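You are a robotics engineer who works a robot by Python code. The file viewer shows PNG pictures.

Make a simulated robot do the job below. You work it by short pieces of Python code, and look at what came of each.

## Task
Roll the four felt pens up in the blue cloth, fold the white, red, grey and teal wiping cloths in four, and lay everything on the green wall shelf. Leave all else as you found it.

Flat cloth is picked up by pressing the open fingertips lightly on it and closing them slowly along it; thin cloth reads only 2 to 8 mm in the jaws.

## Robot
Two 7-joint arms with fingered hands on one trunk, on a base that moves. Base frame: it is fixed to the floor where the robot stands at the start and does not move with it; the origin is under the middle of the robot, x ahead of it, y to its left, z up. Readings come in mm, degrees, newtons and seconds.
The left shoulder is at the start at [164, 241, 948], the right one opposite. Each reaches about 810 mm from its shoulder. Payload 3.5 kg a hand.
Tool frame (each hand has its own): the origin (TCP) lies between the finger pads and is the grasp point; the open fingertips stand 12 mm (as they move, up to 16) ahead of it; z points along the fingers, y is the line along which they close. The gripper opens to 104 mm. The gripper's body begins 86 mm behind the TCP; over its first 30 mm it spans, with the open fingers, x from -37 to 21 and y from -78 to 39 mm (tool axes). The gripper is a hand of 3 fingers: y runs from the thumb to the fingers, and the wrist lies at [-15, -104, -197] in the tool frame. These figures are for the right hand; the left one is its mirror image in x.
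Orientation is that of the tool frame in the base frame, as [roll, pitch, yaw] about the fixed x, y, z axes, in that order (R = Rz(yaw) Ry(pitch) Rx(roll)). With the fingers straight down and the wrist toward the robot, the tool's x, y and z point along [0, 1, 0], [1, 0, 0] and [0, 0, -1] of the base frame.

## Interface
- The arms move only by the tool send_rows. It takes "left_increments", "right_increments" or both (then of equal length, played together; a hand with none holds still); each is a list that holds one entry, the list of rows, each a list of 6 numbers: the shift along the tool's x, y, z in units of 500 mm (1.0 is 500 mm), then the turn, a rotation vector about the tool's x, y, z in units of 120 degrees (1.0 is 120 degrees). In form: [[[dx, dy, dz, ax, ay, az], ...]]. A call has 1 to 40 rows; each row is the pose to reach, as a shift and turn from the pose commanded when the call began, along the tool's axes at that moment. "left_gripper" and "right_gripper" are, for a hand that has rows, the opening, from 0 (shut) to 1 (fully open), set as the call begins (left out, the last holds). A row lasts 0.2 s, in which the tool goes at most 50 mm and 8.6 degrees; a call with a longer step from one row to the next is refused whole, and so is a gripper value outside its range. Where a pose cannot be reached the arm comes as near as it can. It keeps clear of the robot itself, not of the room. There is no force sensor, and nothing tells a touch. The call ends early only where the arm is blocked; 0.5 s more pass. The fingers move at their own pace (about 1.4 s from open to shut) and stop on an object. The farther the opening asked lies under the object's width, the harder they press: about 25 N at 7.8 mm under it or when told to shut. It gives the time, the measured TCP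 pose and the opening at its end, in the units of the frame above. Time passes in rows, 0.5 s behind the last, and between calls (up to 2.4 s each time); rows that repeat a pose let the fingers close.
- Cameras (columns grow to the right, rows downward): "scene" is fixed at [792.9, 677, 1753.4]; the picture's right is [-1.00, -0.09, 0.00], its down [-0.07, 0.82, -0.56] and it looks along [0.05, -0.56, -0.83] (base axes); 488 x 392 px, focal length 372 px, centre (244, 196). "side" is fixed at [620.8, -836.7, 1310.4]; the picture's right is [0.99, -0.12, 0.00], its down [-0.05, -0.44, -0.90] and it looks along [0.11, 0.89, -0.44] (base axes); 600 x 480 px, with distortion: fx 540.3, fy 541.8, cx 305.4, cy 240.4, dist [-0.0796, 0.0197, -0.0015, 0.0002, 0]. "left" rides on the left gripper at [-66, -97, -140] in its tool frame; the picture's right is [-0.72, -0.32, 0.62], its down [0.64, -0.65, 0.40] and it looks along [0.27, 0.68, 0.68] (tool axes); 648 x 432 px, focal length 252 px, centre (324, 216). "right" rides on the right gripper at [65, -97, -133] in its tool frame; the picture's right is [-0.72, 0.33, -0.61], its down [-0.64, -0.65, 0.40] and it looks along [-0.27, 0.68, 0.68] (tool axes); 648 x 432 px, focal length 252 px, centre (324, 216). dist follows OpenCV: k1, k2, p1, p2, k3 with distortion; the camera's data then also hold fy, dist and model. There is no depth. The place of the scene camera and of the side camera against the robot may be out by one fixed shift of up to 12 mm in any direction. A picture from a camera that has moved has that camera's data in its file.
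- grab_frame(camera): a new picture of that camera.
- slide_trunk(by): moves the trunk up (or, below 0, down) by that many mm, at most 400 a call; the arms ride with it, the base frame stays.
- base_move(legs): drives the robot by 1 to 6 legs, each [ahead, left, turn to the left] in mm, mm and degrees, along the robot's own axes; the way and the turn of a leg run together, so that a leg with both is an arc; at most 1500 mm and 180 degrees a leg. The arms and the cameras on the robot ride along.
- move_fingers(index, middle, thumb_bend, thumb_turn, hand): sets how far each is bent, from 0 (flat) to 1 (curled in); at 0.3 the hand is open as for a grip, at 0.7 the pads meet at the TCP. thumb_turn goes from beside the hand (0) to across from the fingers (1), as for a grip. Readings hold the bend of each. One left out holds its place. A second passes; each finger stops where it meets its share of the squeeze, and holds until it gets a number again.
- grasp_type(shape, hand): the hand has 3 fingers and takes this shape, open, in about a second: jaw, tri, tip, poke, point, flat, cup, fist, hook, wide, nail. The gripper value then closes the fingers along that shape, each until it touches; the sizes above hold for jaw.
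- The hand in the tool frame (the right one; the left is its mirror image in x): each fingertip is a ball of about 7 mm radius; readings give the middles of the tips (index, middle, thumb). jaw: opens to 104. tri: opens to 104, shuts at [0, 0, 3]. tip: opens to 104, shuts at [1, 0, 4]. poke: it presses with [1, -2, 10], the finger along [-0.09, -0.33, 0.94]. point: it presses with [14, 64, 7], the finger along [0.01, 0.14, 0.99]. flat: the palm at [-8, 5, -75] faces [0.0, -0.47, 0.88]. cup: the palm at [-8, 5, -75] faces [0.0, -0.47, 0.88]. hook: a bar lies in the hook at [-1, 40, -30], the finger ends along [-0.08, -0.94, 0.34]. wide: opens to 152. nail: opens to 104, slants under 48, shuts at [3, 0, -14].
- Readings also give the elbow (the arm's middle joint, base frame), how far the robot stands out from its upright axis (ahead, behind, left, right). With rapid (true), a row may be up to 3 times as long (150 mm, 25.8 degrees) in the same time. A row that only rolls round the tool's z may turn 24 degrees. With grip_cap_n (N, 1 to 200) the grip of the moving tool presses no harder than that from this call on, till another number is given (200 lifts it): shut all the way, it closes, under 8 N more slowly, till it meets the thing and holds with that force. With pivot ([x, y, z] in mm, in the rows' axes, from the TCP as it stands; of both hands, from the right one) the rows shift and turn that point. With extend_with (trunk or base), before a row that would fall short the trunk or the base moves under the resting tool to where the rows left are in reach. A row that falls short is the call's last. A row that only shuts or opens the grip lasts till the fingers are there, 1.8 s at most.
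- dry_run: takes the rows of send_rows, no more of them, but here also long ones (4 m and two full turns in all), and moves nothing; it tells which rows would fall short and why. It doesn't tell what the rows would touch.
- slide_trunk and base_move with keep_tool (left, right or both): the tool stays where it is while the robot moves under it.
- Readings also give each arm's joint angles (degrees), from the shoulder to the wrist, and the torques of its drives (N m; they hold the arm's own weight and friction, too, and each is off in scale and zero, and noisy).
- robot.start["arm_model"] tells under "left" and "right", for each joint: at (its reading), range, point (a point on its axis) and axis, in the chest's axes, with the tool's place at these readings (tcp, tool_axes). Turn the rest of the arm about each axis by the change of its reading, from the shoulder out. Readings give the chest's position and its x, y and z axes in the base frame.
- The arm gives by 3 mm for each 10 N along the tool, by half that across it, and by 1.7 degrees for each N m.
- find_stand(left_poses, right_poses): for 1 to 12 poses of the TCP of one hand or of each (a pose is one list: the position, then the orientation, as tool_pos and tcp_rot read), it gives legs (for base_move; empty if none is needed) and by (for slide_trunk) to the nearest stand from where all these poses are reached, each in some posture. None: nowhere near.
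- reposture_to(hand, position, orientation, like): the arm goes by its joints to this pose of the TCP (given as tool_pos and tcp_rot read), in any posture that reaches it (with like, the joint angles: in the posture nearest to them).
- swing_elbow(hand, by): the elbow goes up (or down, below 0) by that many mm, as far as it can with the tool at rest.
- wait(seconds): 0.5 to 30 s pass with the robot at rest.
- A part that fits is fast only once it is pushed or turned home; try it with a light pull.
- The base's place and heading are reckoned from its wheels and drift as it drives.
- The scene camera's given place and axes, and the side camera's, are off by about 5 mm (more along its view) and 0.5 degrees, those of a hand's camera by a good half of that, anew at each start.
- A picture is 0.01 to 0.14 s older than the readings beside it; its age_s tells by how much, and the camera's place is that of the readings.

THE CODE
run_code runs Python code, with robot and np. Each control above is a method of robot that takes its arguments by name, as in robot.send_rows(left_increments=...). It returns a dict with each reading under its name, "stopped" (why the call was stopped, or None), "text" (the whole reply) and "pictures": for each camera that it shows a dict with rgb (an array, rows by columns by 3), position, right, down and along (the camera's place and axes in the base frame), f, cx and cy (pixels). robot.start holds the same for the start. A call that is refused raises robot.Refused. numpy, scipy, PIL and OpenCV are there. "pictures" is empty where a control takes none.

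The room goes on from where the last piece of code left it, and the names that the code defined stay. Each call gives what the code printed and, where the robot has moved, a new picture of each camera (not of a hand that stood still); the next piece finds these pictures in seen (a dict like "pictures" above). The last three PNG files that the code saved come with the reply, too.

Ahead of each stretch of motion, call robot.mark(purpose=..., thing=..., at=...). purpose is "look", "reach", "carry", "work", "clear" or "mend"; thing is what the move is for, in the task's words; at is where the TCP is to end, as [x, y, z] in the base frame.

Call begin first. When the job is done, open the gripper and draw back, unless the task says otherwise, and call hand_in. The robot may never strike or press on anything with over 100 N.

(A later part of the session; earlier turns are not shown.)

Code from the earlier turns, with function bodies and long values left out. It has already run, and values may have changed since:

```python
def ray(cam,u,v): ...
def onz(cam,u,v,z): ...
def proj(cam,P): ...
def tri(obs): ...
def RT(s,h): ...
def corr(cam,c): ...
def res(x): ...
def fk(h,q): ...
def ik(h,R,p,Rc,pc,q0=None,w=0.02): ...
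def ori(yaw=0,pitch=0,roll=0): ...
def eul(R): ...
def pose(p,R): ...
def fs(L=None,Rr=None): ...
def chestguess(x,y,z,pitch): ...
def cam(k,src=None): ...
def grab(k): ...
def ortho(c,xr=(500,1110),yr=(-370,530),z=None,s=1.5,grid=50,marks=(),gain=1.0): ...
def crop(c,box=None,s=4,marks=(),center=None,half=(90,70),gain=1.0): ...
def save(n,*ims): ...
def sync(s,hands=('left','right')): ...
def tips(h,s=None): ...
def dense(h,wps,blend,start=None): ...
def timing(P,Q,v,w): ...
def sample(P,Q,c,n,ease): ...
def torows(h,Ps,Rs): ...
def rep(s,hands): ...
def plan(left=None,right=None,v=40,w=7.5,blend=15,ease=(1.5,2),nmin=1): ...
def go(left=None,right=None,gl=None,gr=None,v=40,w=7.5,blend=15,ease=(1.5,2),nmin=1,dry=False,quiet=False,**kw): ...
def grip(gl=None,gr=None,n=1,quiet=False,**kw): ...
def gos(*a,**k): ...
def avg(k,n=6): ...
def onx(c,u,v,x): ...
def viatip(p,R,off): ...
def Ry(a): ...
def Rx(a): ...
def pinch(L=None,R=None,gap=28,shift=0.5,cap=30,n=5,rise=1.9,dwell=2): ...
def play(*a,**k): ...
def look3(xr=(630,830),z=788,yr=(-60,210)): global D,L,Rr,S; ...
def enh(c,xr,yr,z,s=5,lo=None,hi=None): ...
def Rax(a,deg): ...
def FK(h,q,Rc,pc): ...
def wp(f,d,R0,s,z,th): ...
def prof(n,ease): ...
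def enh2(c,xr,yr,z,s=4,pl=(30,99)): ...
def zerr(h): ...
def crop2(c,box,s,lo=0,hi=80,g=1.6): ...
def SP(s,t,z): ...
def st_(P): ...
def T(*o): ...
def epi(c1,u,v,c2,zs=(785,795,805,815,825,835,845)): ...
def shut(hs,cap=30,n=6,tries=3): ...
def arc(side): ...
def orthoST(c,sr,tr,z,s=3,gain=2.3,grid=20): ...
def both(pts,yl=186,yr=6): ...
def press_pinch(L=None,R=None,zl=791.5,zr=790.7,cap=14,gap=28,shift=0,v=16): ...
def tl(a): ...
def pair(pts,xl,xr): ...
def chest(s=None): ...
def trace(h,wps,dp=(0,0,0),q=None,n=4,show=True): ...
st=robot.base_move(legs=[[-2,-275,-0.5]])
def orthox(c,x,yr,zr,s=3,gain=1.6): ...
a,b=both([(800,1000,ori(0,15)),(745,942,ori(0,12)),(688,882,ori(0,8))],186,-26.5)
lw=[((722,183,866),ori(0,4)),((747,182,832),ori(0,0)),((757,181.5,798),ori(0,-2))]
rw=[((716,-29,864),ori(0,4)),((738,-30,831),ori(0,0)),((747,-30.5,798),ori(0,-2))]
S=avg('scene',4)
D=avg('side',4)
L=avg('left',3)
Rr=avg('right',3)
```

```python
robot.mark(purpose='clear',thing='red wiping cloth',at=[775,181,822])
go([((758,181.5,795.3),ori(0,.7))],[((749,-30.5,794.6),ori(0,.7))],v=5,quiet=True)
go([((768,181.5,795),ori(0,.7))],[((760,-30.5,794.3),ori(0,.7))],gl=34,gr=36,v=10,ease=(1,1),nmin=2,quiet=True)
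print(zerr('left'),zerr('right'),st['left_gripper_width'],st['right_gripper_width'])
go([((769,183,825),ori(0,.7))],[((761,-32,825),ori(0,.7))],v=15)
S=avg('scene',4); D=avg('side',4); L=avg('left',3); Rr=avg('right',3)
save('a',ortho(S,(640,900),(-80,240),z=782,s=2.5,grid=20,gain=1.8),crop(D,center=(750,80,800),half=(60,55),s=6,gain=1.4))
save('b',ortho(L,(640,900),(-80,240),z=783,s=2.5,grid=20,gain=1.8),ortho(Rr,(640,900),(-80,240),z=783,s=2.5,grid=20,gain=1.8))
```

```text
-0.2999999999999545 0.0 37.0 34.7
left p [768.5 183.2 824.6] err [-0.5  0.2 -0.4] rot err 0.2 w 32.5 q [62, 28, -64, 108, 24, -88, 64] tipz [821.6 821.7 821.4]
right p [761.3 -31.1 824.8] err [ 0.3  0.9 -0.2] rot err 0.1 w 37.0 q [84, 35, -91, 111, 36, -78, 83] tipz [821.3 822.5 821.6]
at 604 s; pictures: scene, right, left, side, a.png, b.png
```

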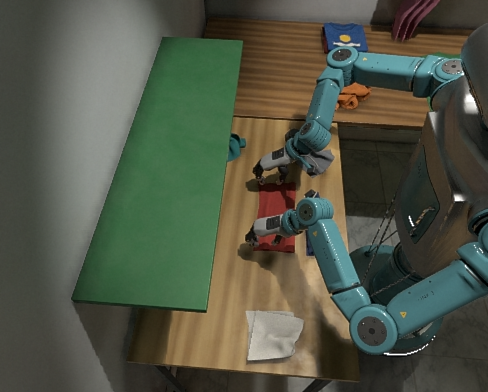

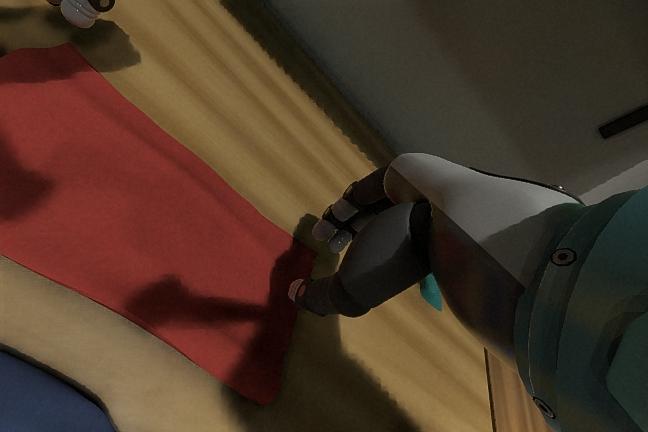

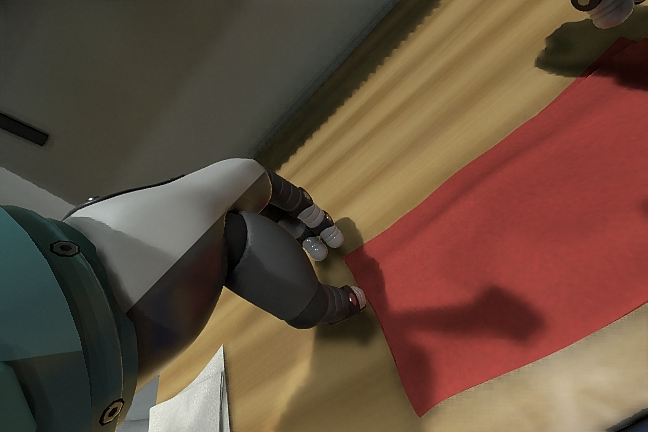

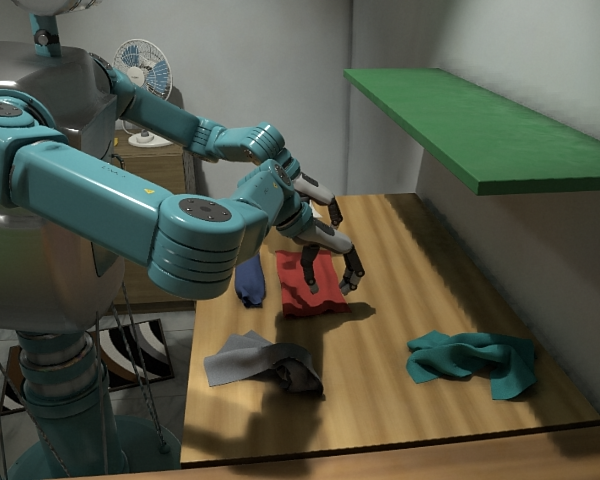

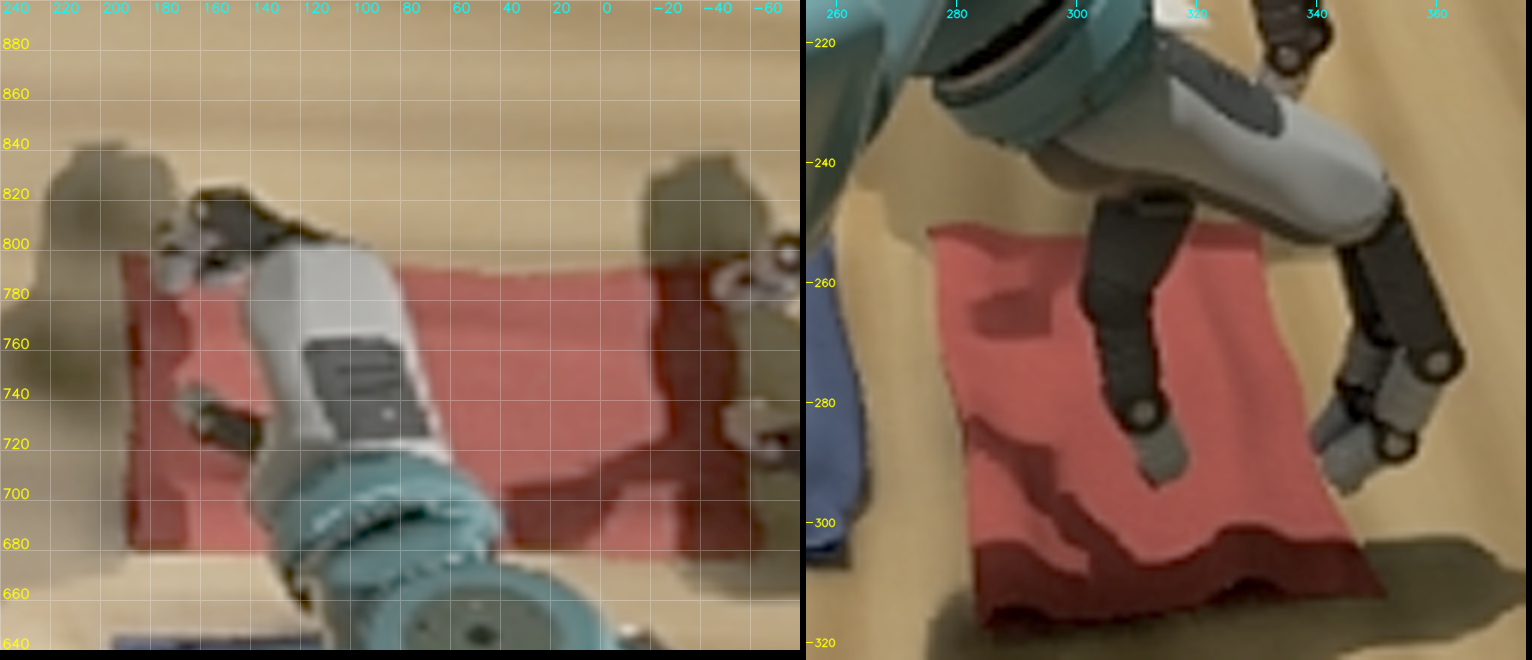

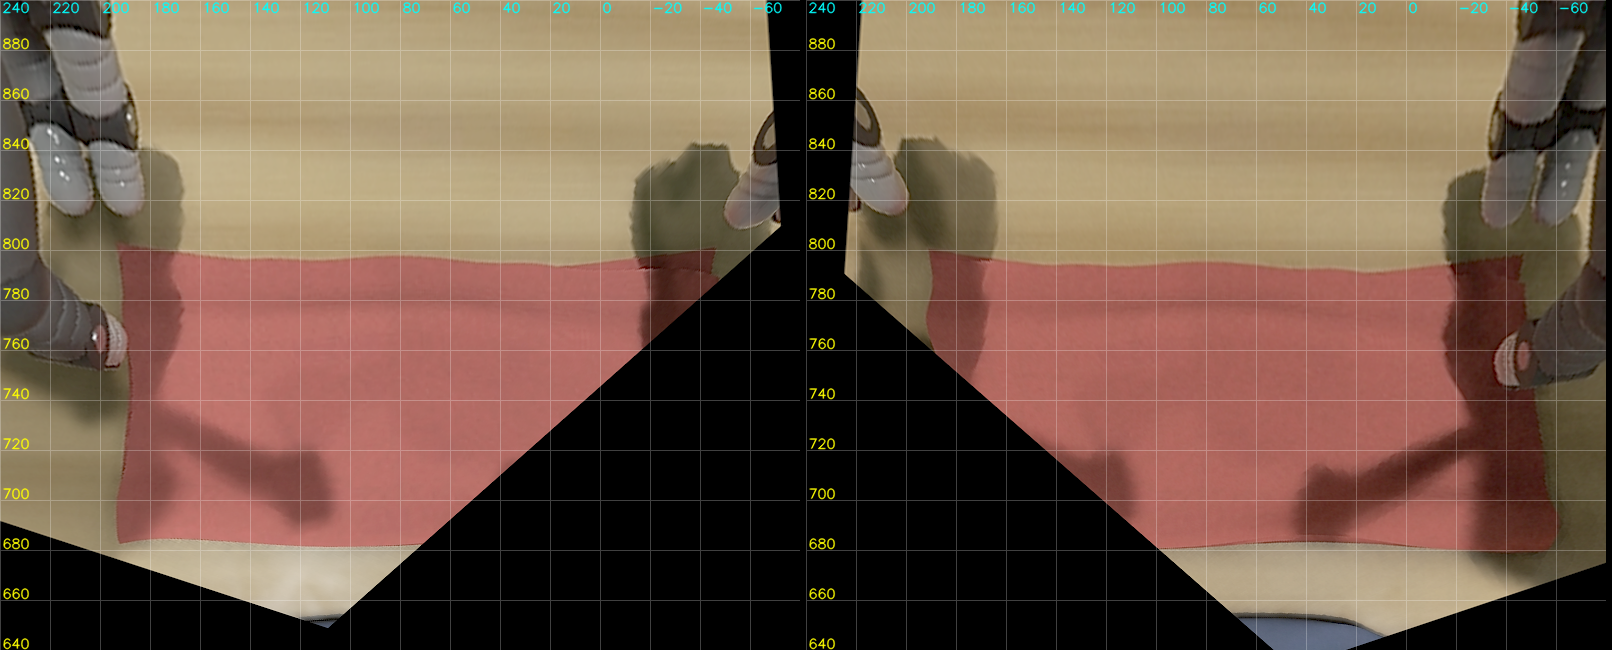

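```python
robot.mark(purpose='reach',thing='red wiping cloth (second fold)',at=[772,72,792])
lw=[((765,175,842),ori(-30,1)),((770,120,842),ori(-72,1)),((772,74,820),ori(-90,1))]
rw=[((725,-28,845),ori(30,1)),((698,15,845),ori(72,1)),((697,67,820),ori(90,1))]
gos(lw,rw,gl=42,gr=42,v=35,blend=20)
S=avg('scene',4); D=avg('side',4); L=avg('left',3); Rr=avg('right',3)
save('a',ortho(L,(640,900),(-80,240),z=783,s=2.5,grid=20,gain=1.8),ortho(Rr,(640,900),(-80,240),z=783,s=2.5,grid=20,gain=1.8))
print(st['left_fingertips'],st['right_fingertips'])
```

```text
left p [771.2  74.6 819.7] err [-0.8  0.6 -0.3] rot err 0.2 w 39.5 q [74, 15, -66, 70, 87, -67, -46] tipz [815.6 816.5 816.1]
right p [697.8  67.8 819.7] err [ 0.8  0.8 -0.3] rot err 0.2 w 42.3 q [90, 29, -97, 96, 98, -44, -31] tipz [815.8 816.1 815.6]
[[-5.9, 28.2, 4.7], [11.3, 27.3, 3.7], [-0.4, -29.1, 3.0]] [[5.9, 27.6, 4.4], [-11.5, 28.2, 4.1], [-0.3, -28.9, 3.6]]
at 607 s; pictures: scene, right, left, side, a.png
```

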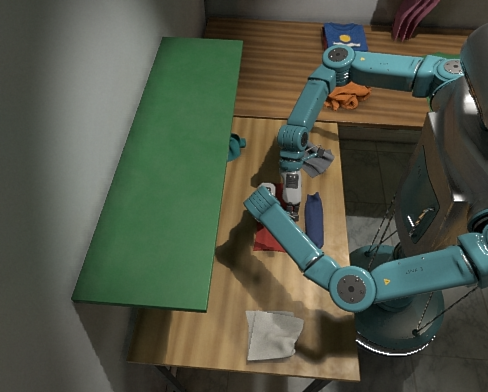

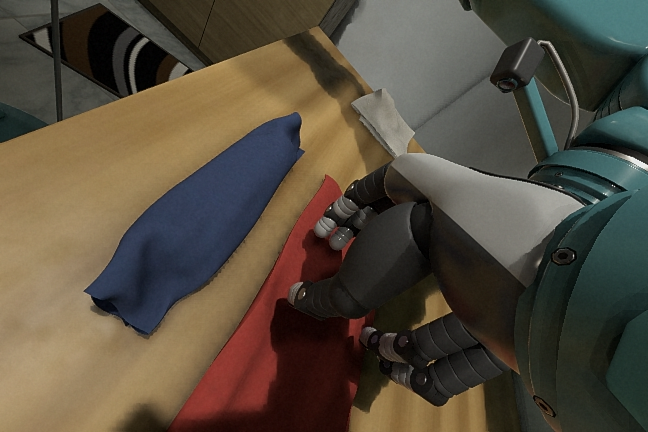

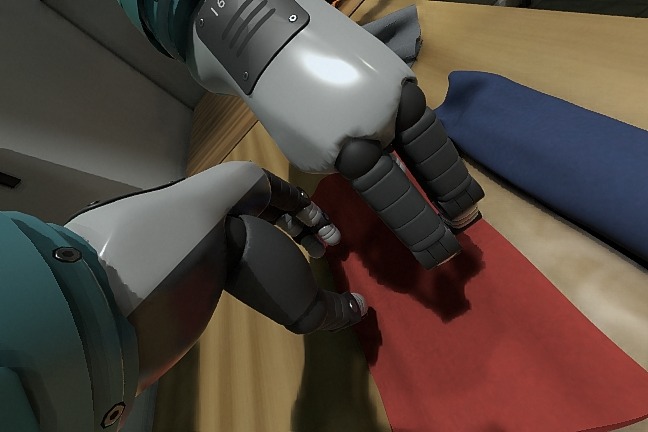

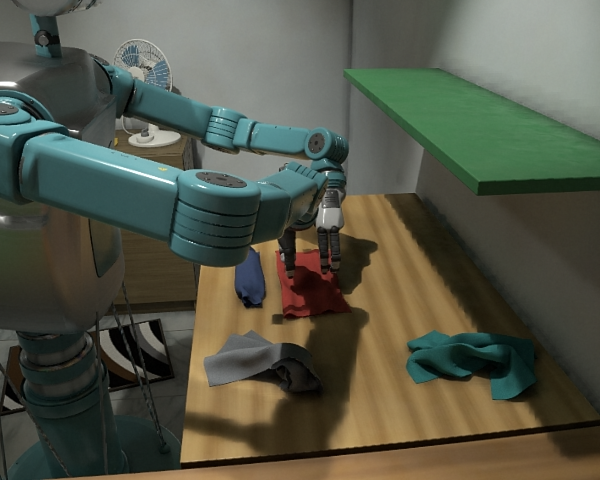

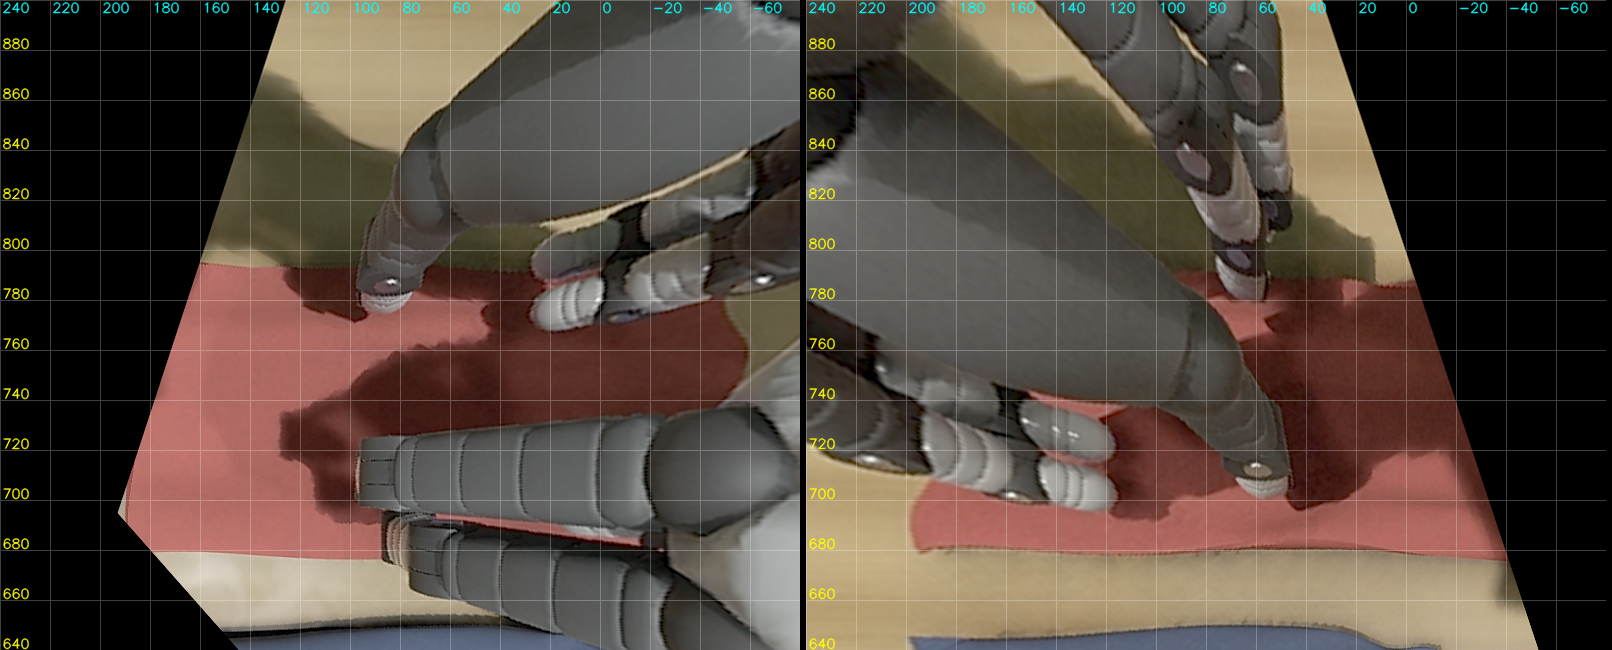

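```python
RL,RR=ori(-90,1),ori(90,1)
if go([((767,72.5,792),RL)],[((694.5,68,792),RR)],dry=True):
    press_pinch(((767,72.5),RL),((694.5,68),RR),zl=791.5,zr=790.9,gap=42,v=12)
    robot.mark(purpose='work',thing='red wiping cloth (second fold)',at=[767,69,826])
    go([((767,69,826),RL)],[((694.5,71,826),RR)],v=8)
    S=avg('scene',4); D=avg('side',6); L=avg('left',3); Rr=avg('right',3)
    print(st['left_fingertips'],st['right_fingertips'])
    save('a',crop(L,(270,150,648,432),s=2.3,gain=1.5),crop(Rr,(180,150,480,432),s=2.3,gain=1.5))
    save('b',crop2(D,(265,230,365,325),8,0,220,1.6),ortho(L,(640,900),(-80,240),z=783,s=2.5,grid=20,gain=1.8))
```

```text
dry 1 ok
above [np.float64(-0.7), np.float64(-0.1)] [39.5, 42.3]
press [np.float64(2.5), np.float64(2.1)]
left w 0.0 tips [[-7.2, 3.0, 3.7], [11.8, 4.2, 4.6], [1.4, -11.1, 4.3]] err [-1.1 -0.6  1.6]
right w 0.0 tips [[6.1, 2.9, 4.4], [-12.0, 6.2, 5.4], [-1.4, -13.3, 4.1]] err [0.8 2.1 2.5]
left p [766.1  69.3 825.1] err [-0.9  0.3 -0.9] rot err 0.1 w 0.0 q [75, 15, -68, 72, 87, -66, -44] tipz [821.8 822.3 821.3]
right p [694.6  71.2 825.9] err [ 0.1  0.2 -0.1] rot err 0.2 w 0.0 q [91, 29, -98, 97, 98, -44, -29] tipz [822.8 821.7 821.4]
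[[-5.9, 2.8, 3.4], [11.4, 4.2, 2.9], [0.3, -10.5, 3.6]] [[2.6, 2.4, 3.1], [-11.1, 3.2, 4.3], [-1.7, -12.2, 4.3]]
at 613 s; pictures: scene, right, left, side, a.png, b.png
```

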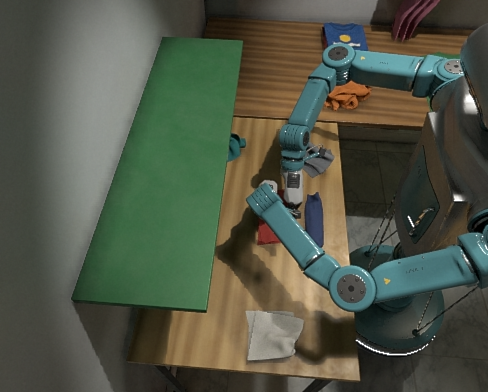

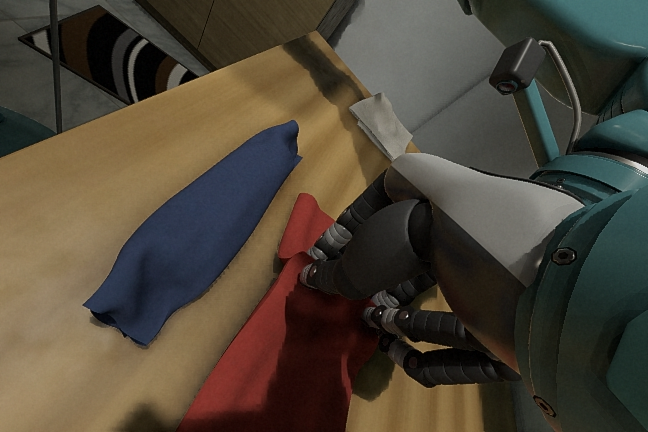

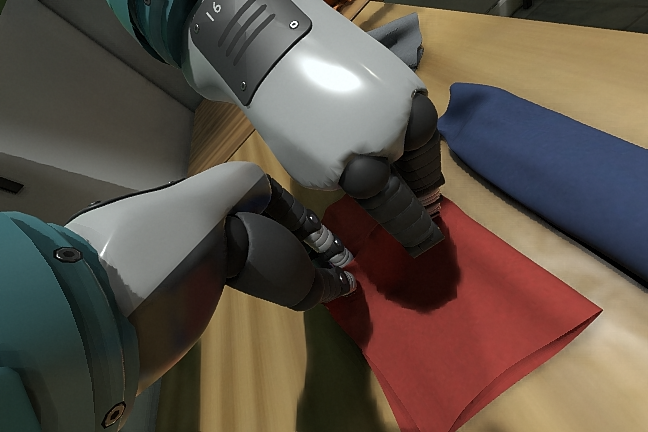

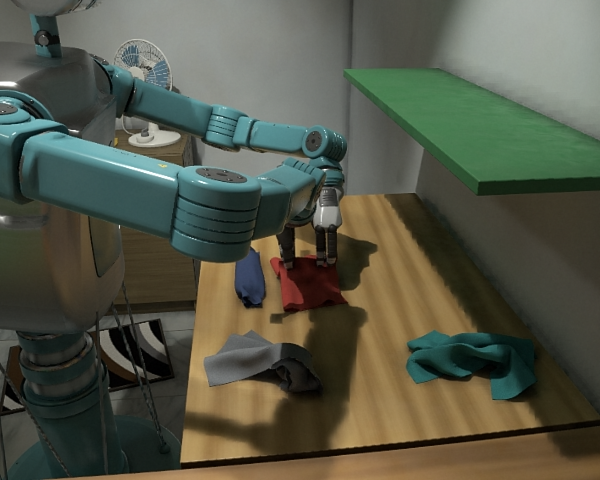

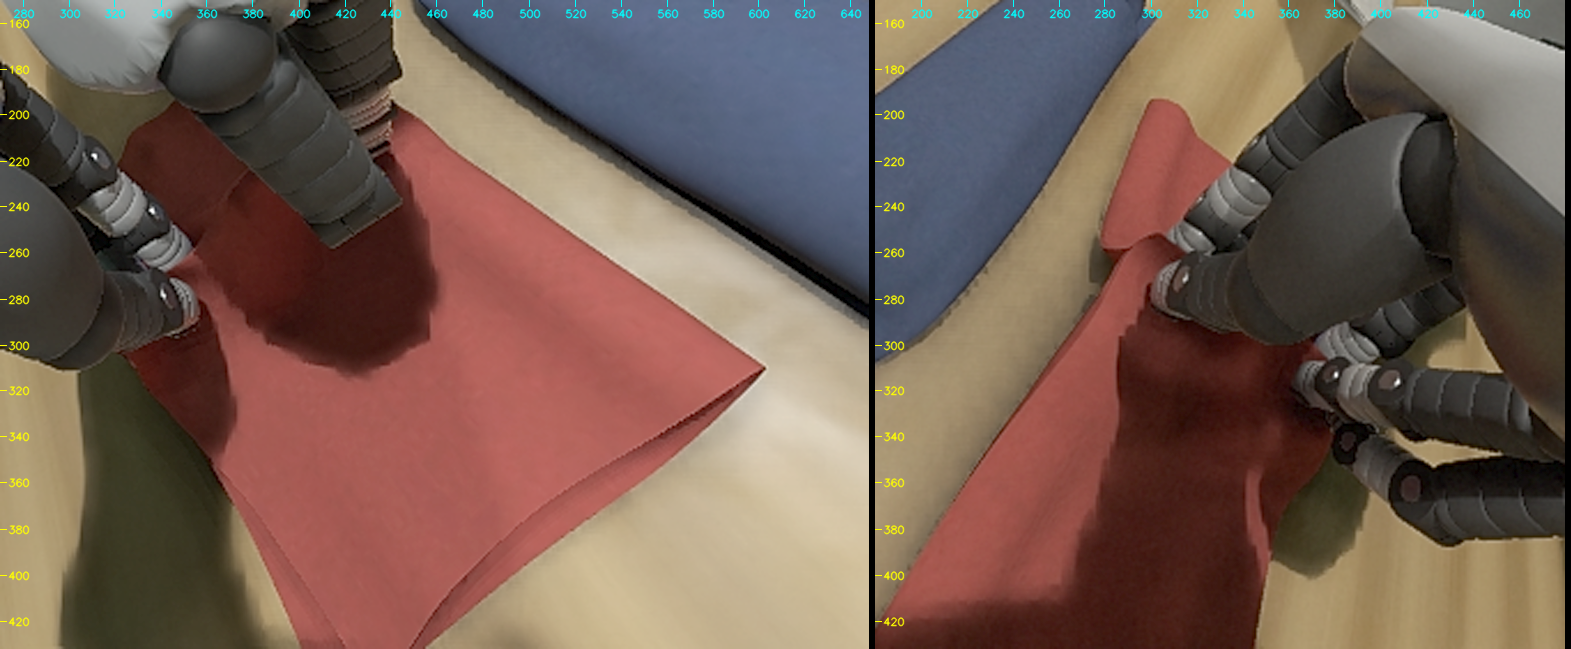

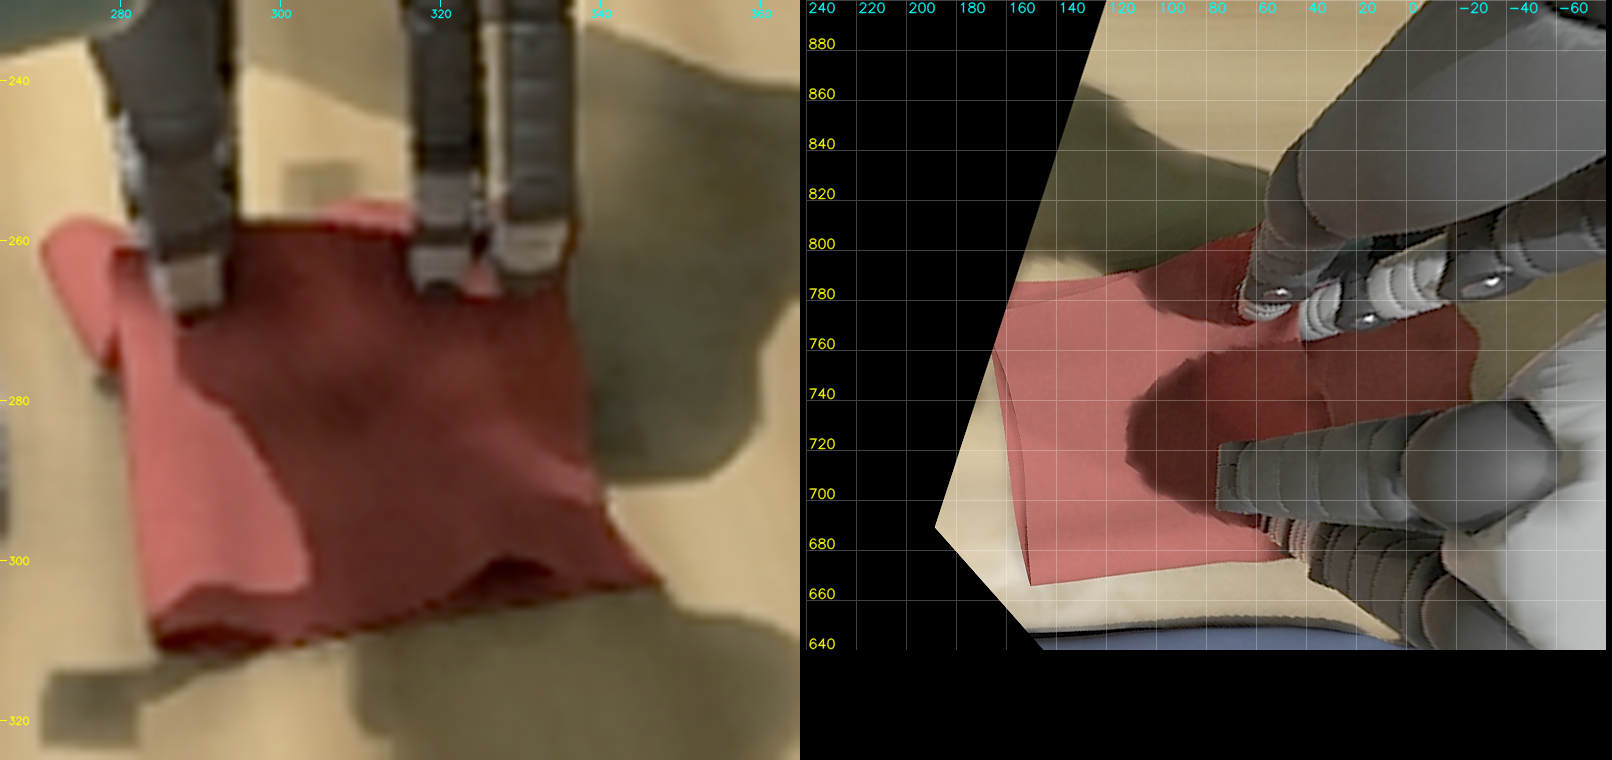

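```python
robot.mark(purpose='work',thing='red wiping cloth (second fold)',at=[780,98,912])
def pair2(pts,xl,xr,dy=0):
    return [((xl,y-dy,z),tl(a)[0]) for y,z,a in pts],[((xr,y+dy,z),tl(a)[1]) for y,z,a in pts]
a,b=pair2([(74,870,6),(95,914,22)],779,706.5,dy=4)
gos(a,b,v=14)
S=avg('scene',4); D=avg('side',6); L=avg('left',3); Rr=avg('right',3)
print(st['left_fingertips'],st['right_fingertips'])
save('a',crop(L,(270,150,648,432),s=2.3,gain=1.5),crop(Rr,(180,150,480,432),s=2.3,gain=1.5))
save('b',crop2(D,(265,205,365,315),7,0,220,1.6),crop(S,center=(745,95,850),half=(55,55),s=7,gain=1.4))
```

```text
left p [778.2  91.3 914.1] err [-0.8  0.3  0.1] rot err 0.2 w 0.0 q [71, 23, -52, 77, 102, -66, -54] tipz [912.  913.  906.9]
right p [706.7  99.  914.1] err [0.2 0.  0.1] rot err 0.2 w 0.0 q [108, 9, -99, 83, 103, -69, -18] tipz [909.4 908.9 915.9]
[[-5.9, 2.8, 3.4], [11.4, 4.2, 2.9], [0.3, -10.5, 3.6]] [[1.9, 1.9, 4.3], [-11.1, 3.2, 4.3], [-2.3, -11.7, 2.8]]
at 616 s; pictures: scene, right, left, side, a.png, b.png
```

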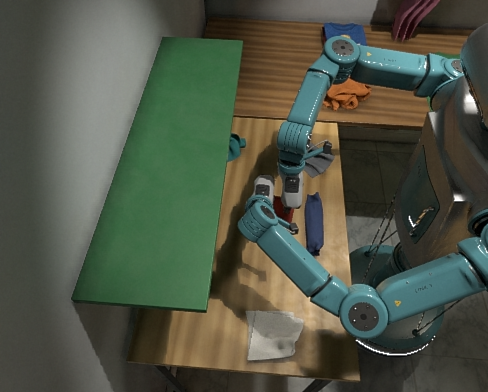

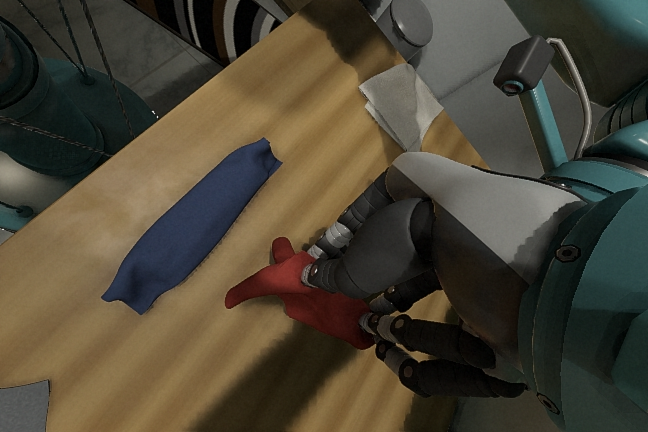

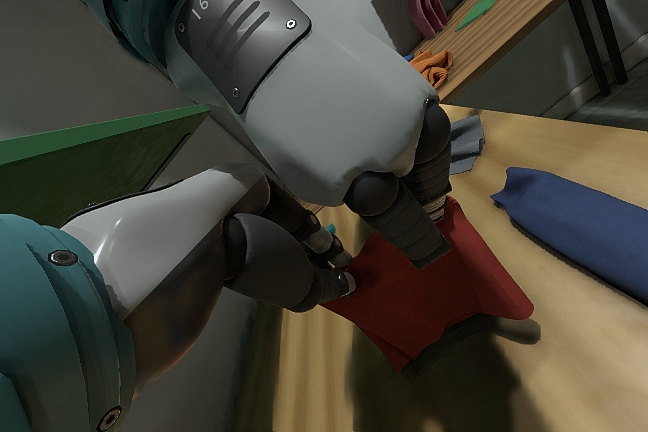

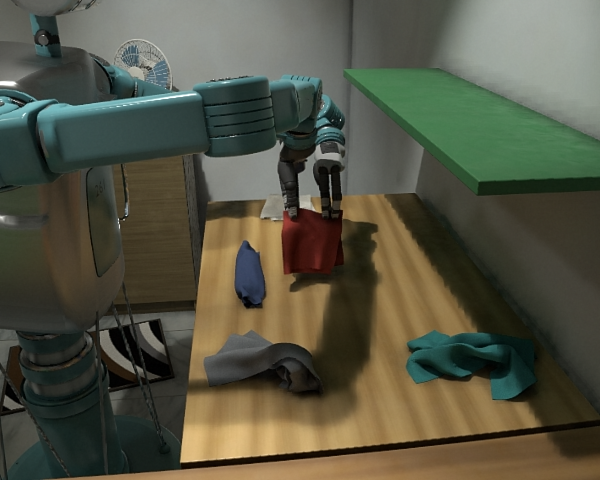

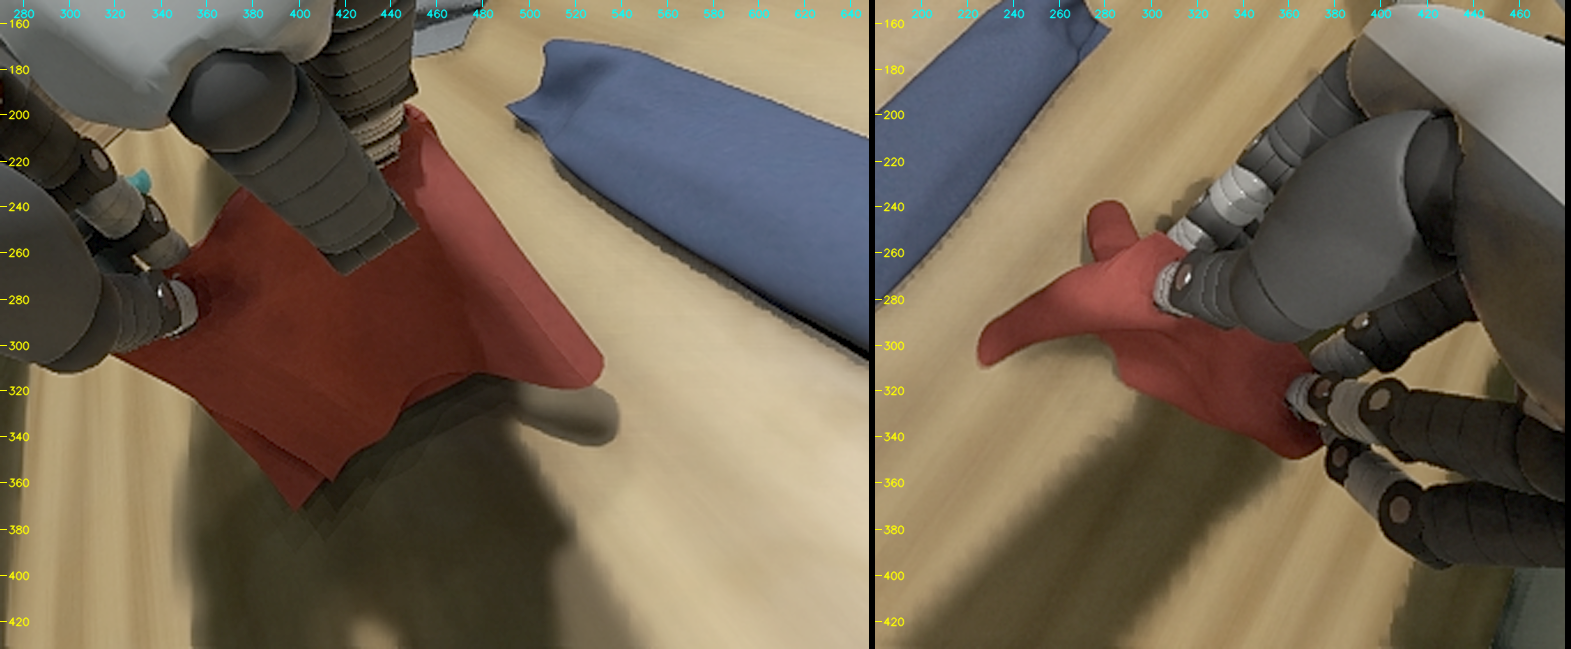

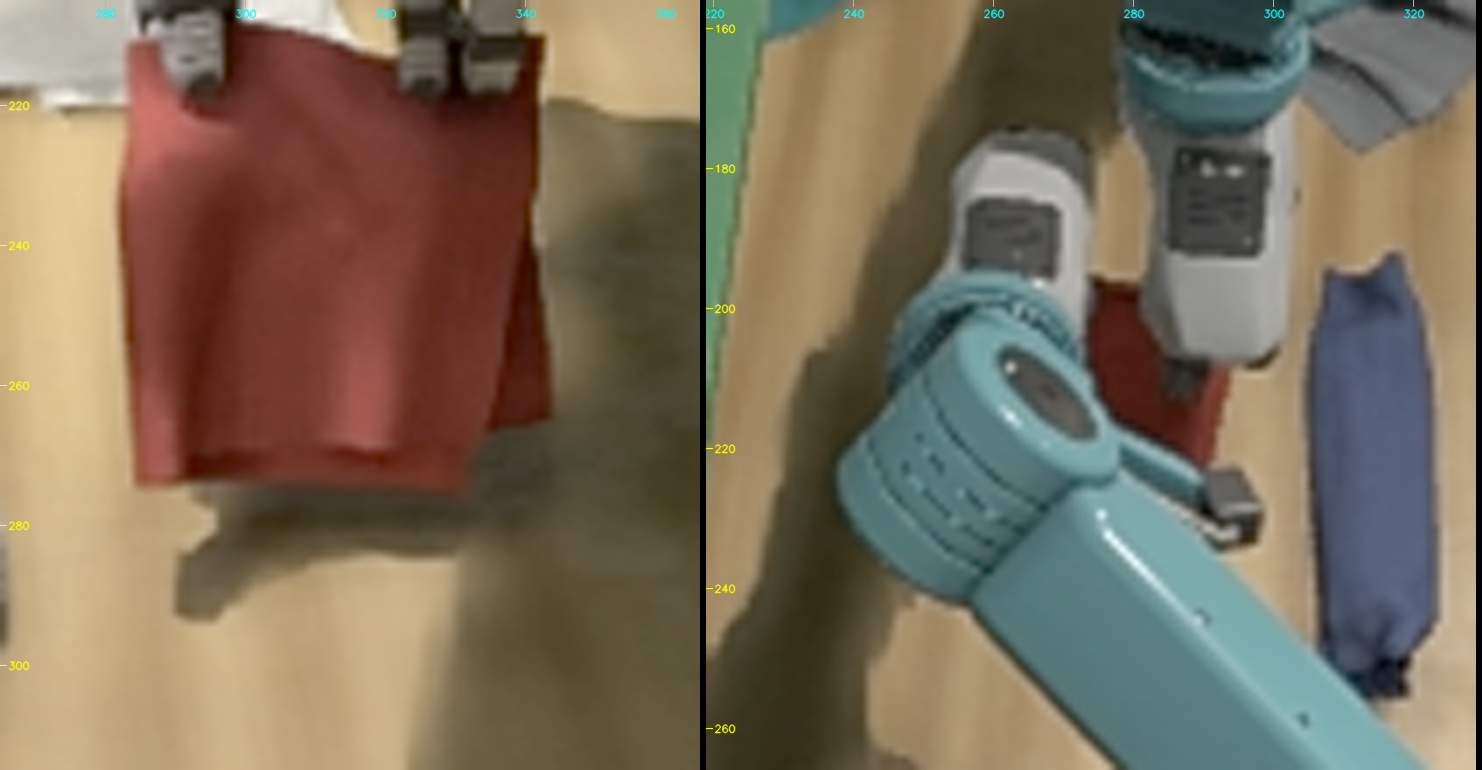

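```python
robot.mark(purpose='work',thing='red wiping cloth (second fold)',at=[779,251,803])
a,b=pair2([(125,896,28),(178,862,30),(215,834,28)],779,706.5,dy=4)
gos(a,b,v=15)
S=avg('scene',4); D=avg('side',6); L=avg('left',3); Rr=avg('right',3)
save('a',crop(L,(270,150,648,432),s=2.3,gain=1.5),crop(Rr,(150,150,480,432),s=2.3,gain=1.5))
save('b',crop(D,center=(745,170,810),half=(50,45),s=8,gain=1.6),crop(S,center=(745,170,800),half=(55,50),s=7,gain=1.4))
```

```text
left p [777.9 211.  833.7] err [-1.1 -0.  -0.3] rot err 0.3 w 0.0 q [59, 33, -45, 67, 114, -73, -80] tipz [832.  833.1 825.6]
right p [706.3 219.7 833.4] err [-0.2  0.7 -0.6] rot err 0.3 w 0.0 q [93, -22, -95, 42, 90, -75, -26] tipz [828.7 828.1 836.4]
at 619 s; pictures: scene, right, left, side, a.png, b.png
```

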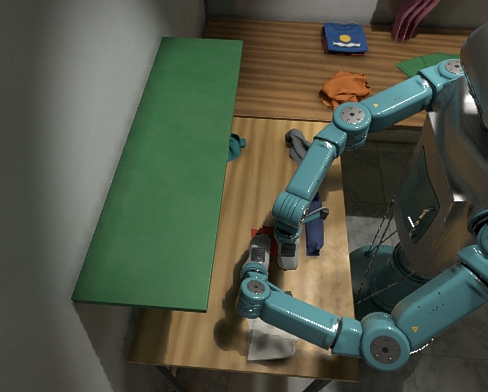

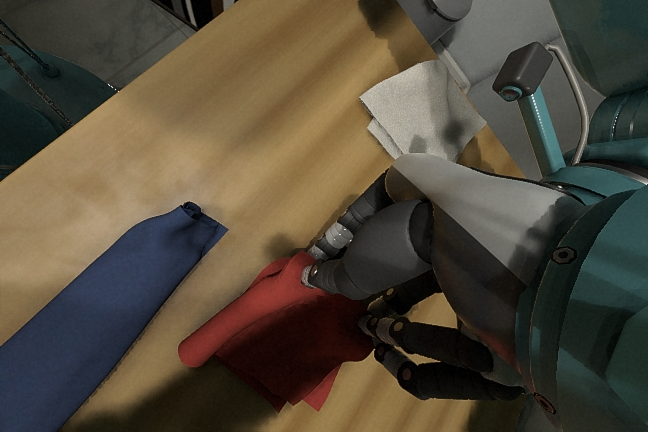

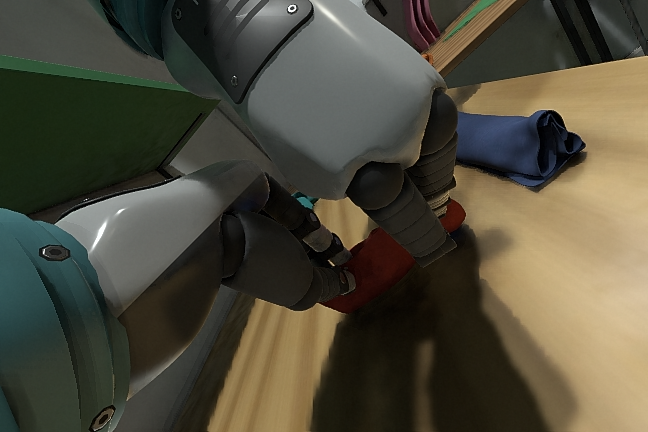

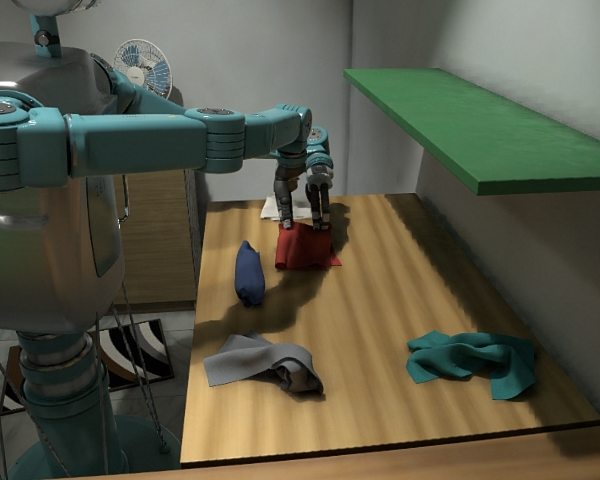

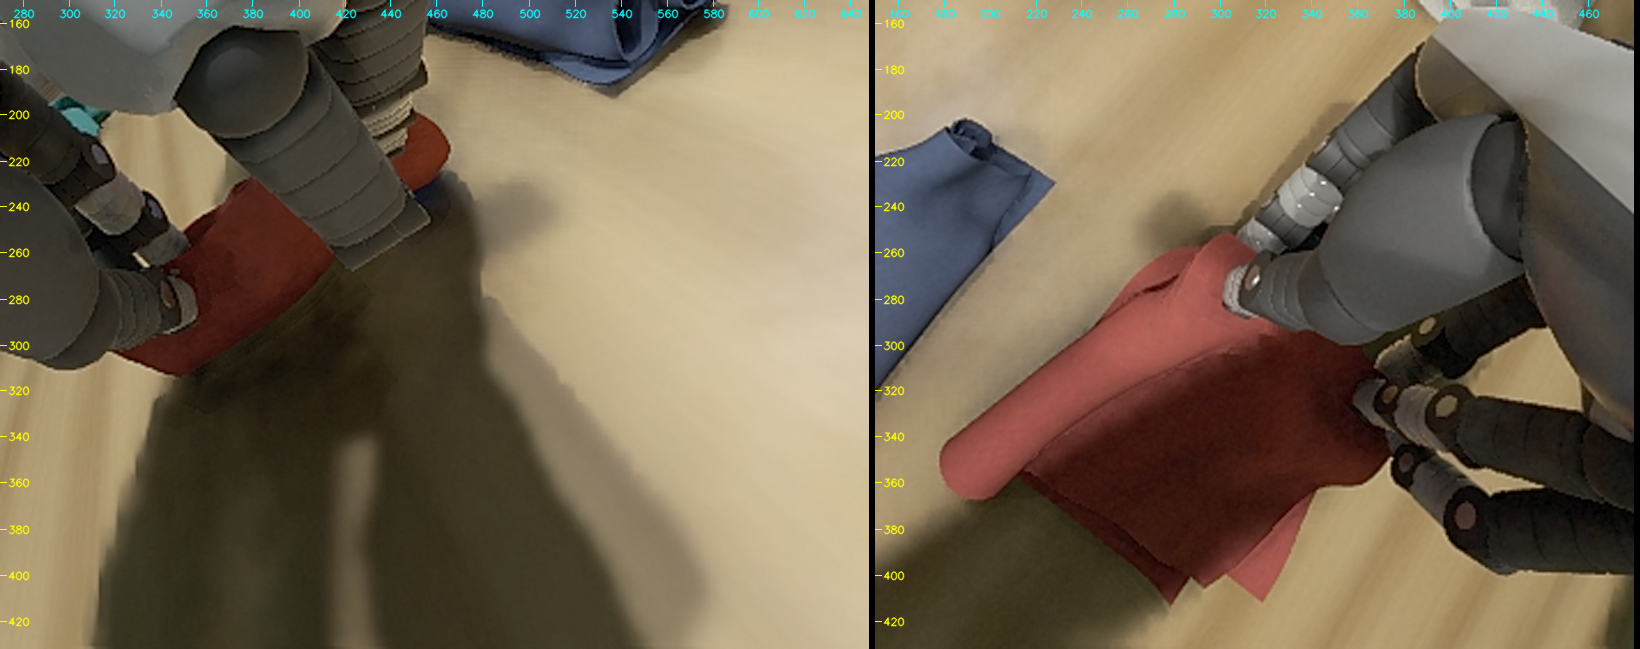

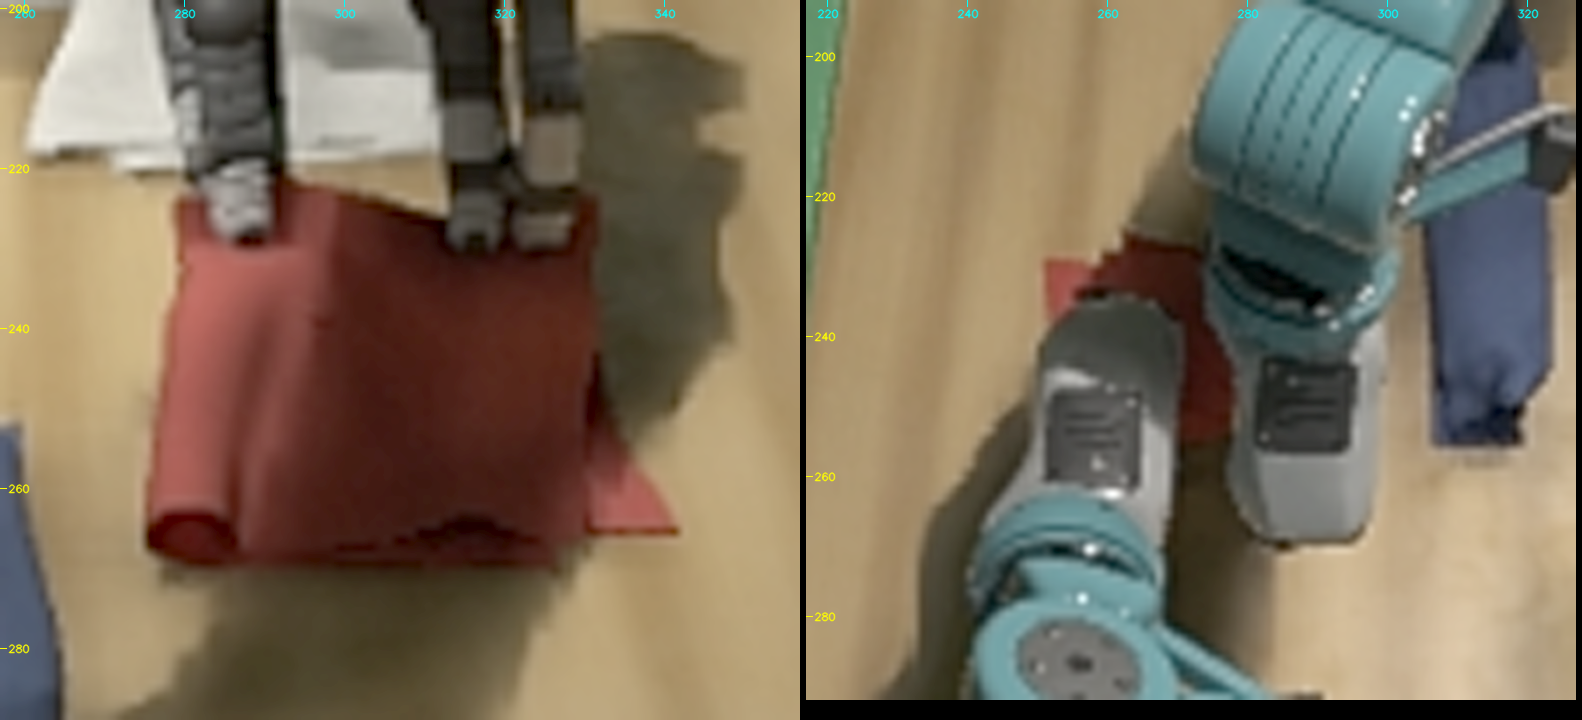

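```python
a,b=pair2([(236,816,20),(250,803,13)],779,706.5,dy=4)
gos(a,b,v=12)
print(zerr('left'),zerr('right'))
S=avg('scene',4); D=avg('side',6); L=avg('left',3); Rr=avg('right',3)
save('a',crop(L,(270,150,648,432),s=2.3,gain=1.5),crop(Rr,(150,150,480,432),s=2.3,gain=1.5))
save('b',crop(D,center=(745,200,800),half=(50,45),s=8,gain=1.6),ortho(Rr,(640,860),(100,300),z=786,s=3,grid=20,gain=1.8))
```

```text
left p [778.1 246.2 802.9] err [-0.9  0.2 -0.1] rot err 0.2 w 0.0 q [62, 35, -51, 69, 104, -74, -74] tipz [800.2 801.  797. ]
right p [706.8 255.  802.7] err [ 0.3  1.  -0.3] rot err 0.2 w 0.0 q [86, -17, -91, 47, 89, -61, -28] tipz [798.1 797.8 802.6]
-0.10284746982813431 -0.30284746982829347
at 620 s; pictures: scene, right, left, side, a.png, b.png
```

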